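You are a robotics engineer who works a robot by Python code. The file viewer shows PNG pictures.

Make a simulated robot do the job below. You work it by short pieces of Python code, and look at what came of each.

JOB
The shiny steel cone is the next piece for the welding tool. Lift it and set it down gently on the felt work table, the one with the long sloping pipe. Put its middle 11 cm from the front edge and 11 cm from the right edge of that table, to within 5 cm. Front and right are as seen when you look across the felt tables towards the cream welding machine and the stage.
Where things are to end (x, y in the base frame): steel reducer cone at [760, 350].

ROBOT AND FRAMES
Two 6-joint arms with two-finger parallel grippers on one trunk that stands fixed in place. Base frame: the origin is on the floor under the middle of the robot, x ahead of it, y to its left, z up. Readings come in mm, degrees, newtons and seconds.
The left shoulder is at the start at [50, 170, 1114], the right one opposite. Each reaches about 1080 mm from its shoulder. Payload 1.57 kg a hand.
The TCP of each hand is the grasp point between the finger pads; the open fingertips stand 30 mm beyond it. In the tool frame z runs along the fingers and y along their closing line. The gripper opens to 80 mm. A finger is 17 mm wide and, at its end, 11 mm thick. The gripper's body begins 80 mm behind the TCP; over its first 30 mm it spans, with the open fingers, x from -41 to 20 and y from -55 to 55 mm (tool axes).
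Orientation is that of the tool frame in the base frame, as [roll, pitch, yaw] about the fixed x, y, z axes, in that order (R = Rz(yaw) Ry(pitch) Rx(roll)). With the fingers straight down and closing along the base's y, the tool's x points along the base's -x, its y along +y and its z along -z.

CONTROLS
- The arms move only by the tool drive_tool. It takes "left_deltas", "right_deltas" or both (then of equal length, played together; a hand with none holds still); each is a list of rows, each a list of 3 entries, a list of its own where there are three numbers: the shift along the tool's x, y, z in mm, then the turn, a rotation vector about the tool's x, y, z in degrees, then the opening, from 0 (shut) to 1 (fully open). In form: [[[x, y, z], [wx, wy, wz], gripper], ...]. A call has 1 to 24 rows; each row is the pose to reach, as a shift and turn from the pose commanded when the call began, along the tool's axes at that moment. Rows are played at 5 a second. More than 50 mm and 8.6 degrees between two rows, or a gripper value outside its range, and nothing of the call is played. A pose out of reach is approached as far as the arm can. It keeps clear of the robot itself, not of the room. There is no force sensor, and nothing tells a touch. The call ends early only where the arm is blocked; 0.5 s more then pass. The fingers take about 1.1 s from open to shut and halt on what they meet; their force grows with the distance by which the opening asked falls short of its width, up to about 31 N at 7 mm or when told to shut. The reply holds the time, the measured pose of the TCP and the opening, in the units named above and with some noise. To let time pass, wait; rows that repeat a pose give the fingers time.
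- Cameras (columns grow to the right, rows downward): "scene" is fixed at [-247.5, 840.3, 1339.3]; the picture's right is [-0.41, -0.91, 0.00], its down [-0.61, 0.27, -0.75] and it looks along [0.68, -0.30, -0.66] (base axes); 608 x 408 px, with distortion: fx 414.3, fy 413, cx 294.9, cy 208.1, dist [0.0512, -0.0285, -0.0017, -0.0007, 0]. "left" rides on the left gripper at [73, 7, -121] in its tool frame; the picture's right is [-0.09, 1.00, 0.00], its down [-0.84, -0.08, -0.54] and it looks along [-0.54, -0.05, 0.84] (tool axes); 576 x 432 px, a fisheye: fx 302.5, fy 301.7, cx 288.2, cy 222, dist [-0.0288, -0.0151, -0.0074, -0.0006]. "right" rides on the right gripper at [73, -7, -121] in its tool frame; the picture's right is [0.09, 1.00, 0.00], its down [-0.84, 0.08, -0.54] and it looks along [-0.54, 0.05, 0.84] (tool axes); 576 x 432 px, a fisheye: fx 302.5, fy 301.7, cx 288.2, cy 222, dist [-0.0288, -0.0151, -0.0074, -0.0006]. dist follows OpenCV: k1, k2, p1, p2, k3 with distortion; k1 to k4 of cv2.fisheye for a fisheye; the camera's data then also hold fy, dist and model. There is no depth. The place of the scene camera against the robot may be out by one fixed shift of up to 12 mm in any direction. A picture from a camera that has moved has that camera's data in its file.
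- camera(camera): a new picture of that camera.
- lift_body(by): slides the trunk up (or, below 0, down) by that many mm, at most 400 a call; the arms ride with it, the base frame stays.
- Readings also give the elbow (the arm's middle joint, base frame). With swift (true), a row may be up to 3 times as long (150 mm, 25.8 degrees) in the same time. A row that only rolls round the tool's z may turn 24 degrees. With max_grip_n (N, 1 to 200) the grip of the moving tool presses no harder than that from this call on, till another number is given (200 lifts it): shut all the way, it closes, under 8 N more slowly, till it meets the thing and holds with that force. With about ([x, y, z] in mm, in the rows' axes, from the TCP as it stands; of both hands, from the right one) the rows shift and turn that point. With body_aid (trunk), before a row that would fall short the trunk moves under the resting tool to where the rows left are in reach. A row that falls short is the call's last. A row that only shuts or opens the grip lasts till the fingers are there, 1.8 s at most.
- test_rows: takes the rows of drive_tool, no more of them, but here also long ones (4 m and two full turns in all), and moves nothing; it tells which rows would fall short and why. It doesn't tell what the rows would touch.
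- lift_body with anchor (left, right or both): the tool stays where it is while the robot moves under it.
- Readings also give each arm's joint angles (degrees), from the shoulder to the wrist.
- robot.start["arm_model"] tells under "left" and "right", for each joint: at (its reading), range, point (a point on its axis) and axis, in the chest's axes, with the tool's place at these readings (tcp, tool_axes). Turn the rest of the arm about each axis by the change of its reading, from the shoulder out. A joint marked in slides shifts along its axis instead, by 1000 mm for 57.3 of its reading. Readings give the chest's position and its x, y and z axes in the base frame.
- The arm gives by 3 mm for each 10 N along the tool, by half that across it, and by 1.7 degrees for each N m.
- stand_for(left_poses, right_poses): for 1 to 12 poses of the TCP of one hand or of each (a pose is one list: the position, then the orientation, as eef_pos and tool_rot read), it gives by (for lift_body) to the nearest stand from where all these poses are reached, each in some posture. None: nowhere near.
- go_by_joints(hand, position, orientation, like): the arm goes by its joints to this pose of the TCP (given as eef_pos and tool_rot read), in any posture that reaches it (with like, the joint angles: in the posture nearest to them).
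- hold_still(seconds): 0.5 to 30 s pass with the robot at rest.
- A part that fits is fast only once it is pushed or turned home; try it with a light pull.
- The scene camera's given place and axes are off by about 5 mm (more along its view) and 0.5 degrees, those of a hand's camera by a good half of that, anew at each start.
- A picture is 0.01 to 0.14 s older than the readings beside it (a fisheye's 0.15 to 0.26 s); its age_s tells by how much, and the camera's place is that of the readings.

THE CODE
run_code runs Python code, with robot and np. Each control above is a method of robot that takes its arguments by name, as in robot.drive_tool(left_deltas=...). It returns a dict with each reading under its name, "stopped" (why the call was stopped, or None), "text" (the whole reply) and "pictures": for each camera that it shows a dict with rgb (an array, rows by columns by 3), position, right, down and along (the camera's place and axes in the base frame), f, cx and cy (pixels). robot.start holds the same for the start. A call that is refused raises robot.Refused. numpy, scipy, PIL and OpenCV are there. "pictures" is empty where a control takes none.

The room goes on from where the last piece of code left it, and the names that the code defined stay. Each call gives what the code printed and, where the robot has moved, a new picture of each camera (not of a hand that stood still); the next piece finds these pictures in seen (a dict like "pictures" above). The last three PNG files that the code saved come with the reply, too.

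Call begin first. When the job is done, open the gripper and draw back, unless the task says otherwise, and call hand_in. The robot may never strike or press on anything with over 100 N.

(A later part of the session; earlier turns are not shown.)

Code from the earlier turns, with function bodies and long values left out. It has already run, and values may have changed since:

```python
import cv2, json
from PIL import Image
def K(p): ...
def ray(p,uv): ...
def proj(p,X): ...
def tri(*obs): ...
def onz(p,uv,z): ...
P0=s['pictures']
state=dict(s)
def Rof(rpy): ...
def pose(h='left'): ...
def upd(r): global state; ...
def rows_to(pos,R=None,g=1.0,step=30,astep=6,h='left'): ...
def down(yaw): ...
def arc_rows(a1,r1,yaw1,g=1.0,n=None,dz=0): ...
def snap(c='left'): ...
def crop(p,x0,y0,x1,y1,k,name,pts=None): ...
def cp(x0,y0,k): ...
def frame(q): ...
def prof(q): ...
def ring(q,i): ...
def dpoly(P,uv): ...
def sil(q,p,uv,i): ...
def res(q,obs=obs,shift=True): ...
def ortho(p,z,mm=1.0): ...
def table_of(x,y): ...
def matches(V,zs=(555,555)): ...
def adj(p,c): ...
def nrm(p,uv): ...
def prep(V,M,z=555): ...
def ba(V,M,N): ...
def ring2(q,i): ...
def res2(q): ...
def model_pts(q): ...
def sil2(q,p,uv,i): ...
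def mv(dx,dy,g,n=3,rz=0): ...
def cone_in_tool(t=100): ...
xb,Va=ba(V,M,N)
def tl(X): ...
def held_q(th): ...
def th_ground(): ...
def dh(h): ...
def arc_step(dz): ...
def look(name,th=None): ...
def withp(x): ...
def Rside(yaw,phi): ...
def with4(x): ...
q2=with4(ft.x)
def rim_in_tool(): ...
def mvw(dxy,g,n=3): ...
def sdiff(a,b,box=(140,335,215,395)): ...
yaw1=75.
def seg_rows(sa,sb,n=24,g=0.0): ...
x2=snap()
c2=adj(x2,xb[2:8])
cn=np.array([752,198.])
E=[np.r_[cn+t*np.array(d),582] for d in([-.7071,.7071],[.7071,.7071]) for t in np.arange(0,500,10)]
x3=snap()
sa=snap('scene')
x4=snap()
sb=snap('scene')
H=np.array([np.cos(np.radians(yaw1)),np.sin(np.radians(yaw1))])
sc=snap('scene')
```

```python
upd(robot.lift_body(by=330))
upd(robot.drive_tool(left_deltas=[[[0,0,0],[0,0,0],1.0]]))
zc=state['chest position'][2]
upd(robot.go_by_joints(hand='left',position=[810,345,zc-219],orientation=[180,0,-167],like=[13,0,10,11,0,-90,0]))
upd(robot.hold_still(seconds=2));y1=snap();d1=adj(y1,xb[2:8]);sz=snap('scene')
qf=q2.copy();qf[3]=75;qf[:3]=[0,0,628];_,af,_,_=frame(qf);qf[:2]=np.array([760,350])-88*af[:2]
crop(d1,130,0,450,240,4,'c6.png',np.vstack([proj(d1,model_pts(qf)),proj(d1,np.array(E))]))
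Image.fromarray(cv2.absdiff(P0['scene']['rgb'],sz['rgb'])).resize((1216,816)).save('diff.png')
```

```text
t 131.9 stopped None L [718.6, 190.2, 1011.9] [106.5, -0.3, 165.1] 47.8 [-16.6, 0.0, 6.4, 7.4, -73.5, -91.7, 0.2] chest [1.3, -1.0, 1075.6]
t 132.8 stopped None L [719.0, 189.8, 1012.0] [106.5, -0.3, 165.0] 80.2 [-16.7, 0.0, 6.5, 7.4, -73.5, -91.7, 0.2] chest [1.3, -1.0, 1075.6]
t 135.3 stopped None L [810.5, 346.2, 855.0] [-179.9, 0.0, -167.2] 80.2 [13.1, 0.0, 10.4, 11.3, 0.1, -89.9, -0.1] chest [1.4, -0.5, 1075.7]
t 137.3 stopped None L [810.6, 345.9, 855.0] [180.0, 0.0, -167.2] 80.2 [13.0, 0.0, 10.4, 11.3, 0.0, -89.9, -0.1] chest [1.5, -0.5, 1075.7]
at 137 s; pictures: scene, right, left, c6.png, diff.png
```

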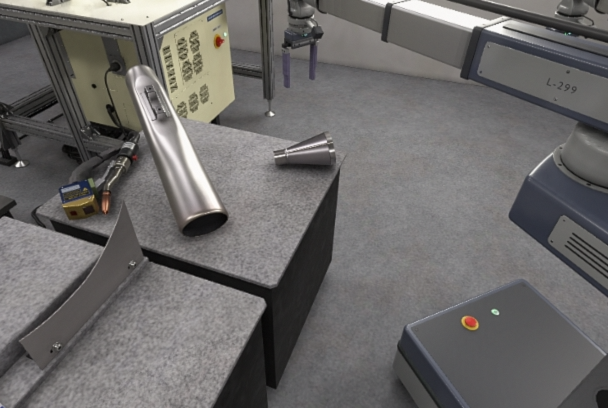

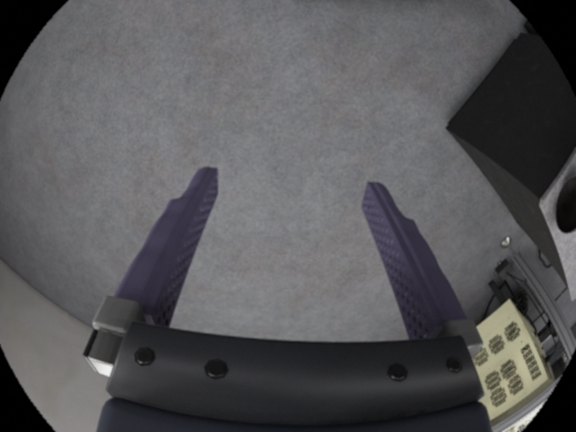

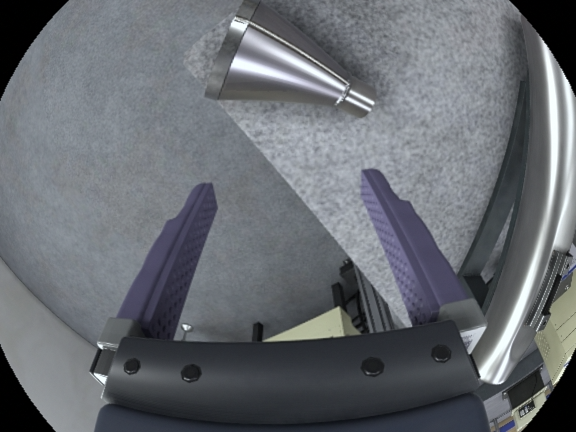

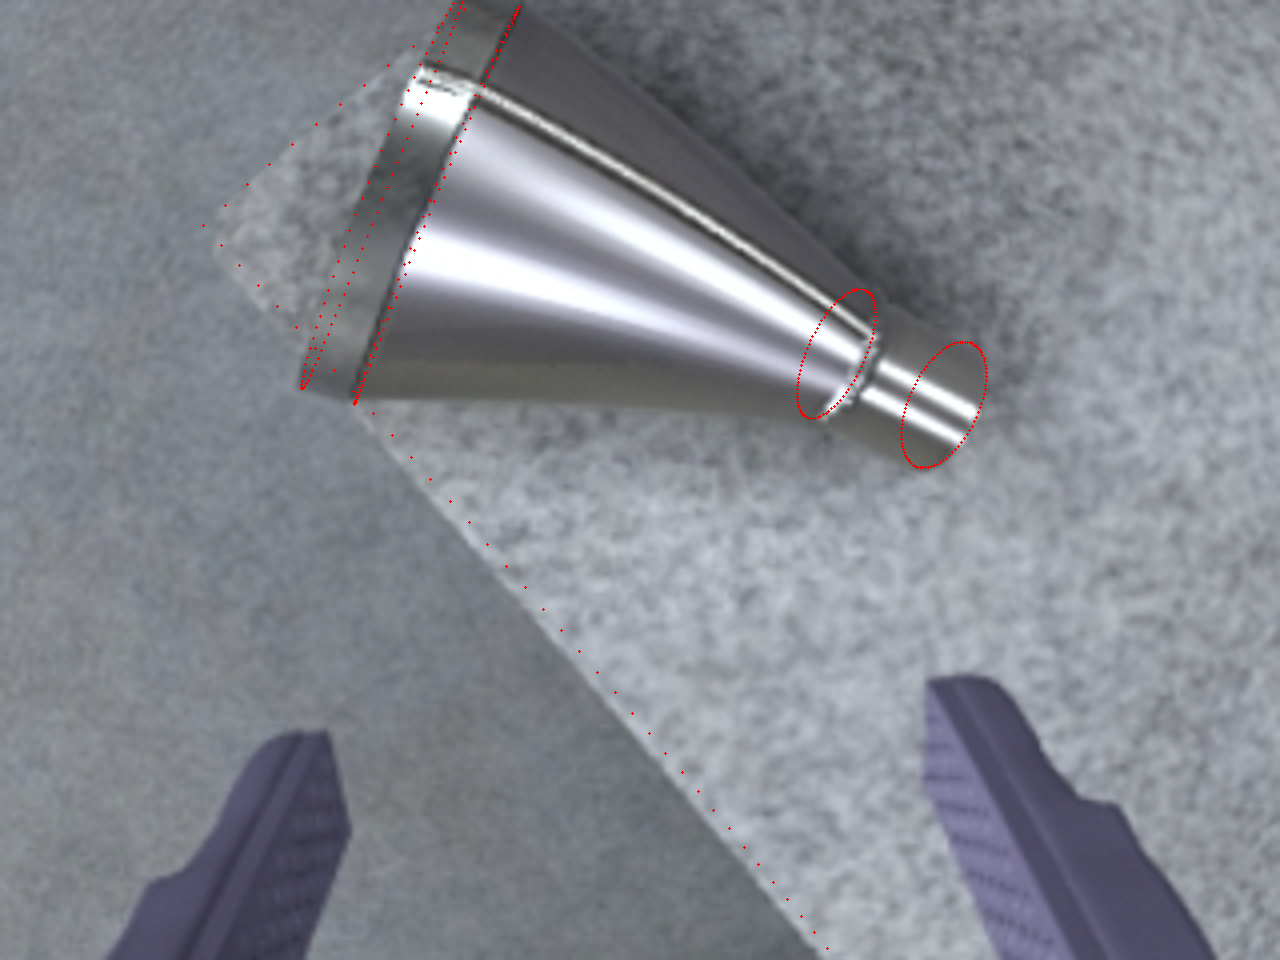

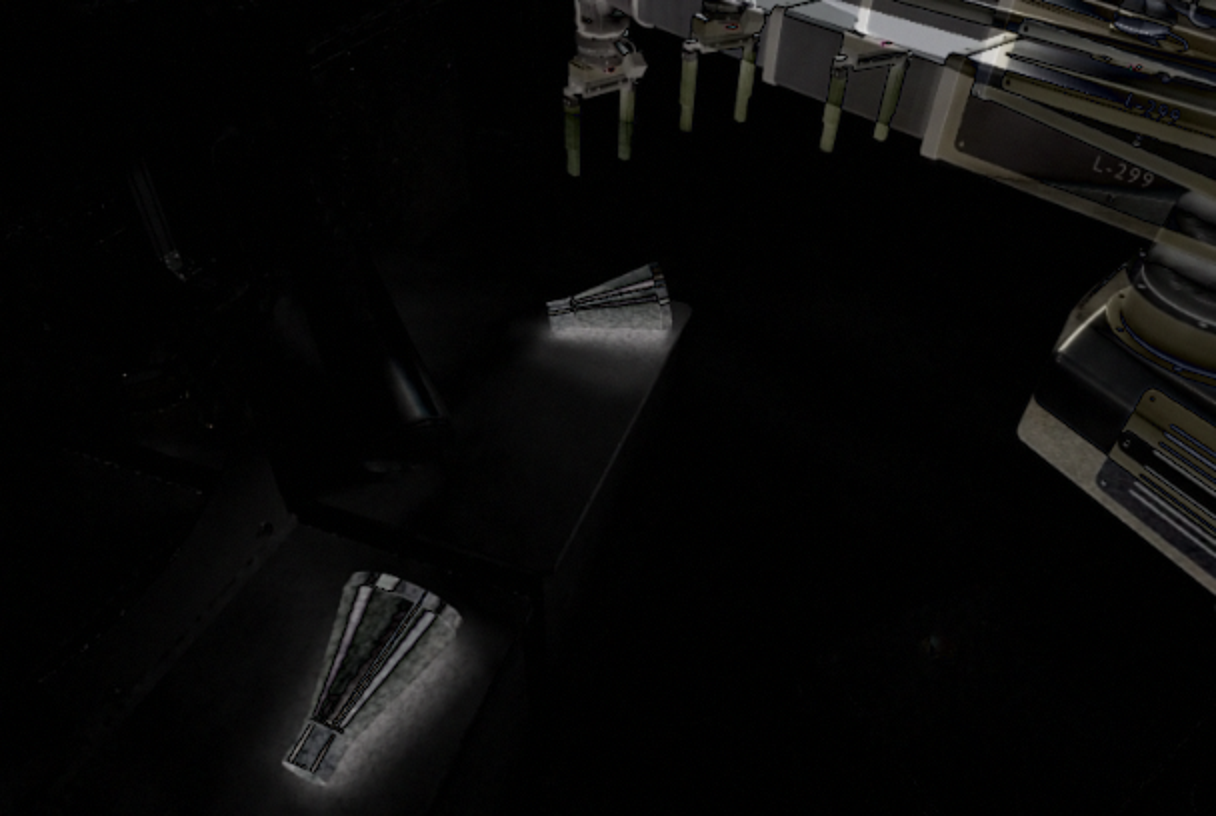

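```python
zc=state['chest position'][2]
upd(robot.go_by_joints(hand='left',position=[570,170,zc-219],orientation=[180,0,180],like=[0,0,4,5,0,-90,0]))
upd(robot.hold_still(seconds=3));print(sdiff(sz,snap('scene'),(270,128,340,170)))
```

```text
t 138.8 stopped None L [568.4, 169.1, 856.3] [-179.9, 0.2, 180.0] 80.2 [0.1, 0.0, 3.0, 3.8, 0.2, -89.7, -0.2] chest [1.0, -0.7, 1075.7]
t 141.8 stopped None L [569.1, 169.8, 854.8] [-179.8, 0.1, -179.9] 80.2 [0.2, 0.0, 3.0, 3.8, 0.3, -89.9, -0.2] chest [1.1, -0.8, 1075.7]
1.03
at 142 s; pictures: scene, left
```

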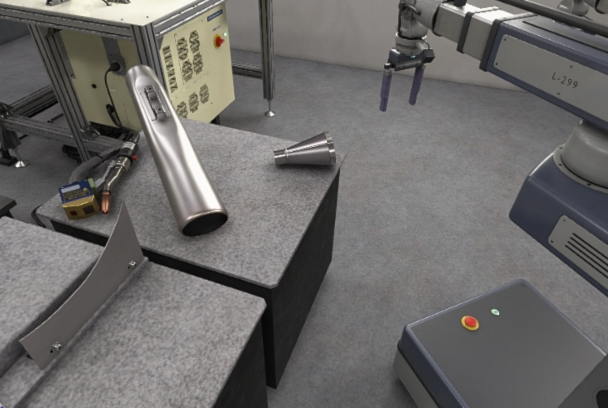

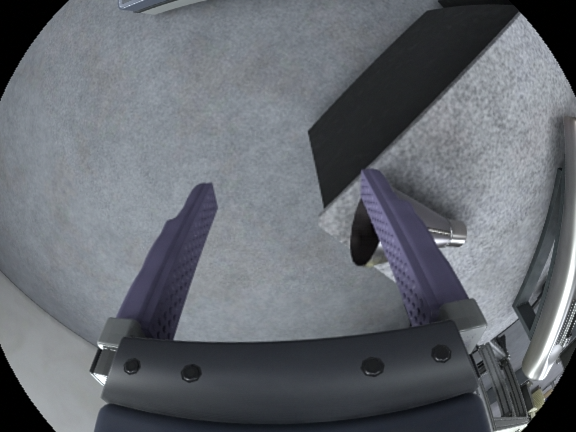

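Request:
hand_in()

```text
Handed in.
```

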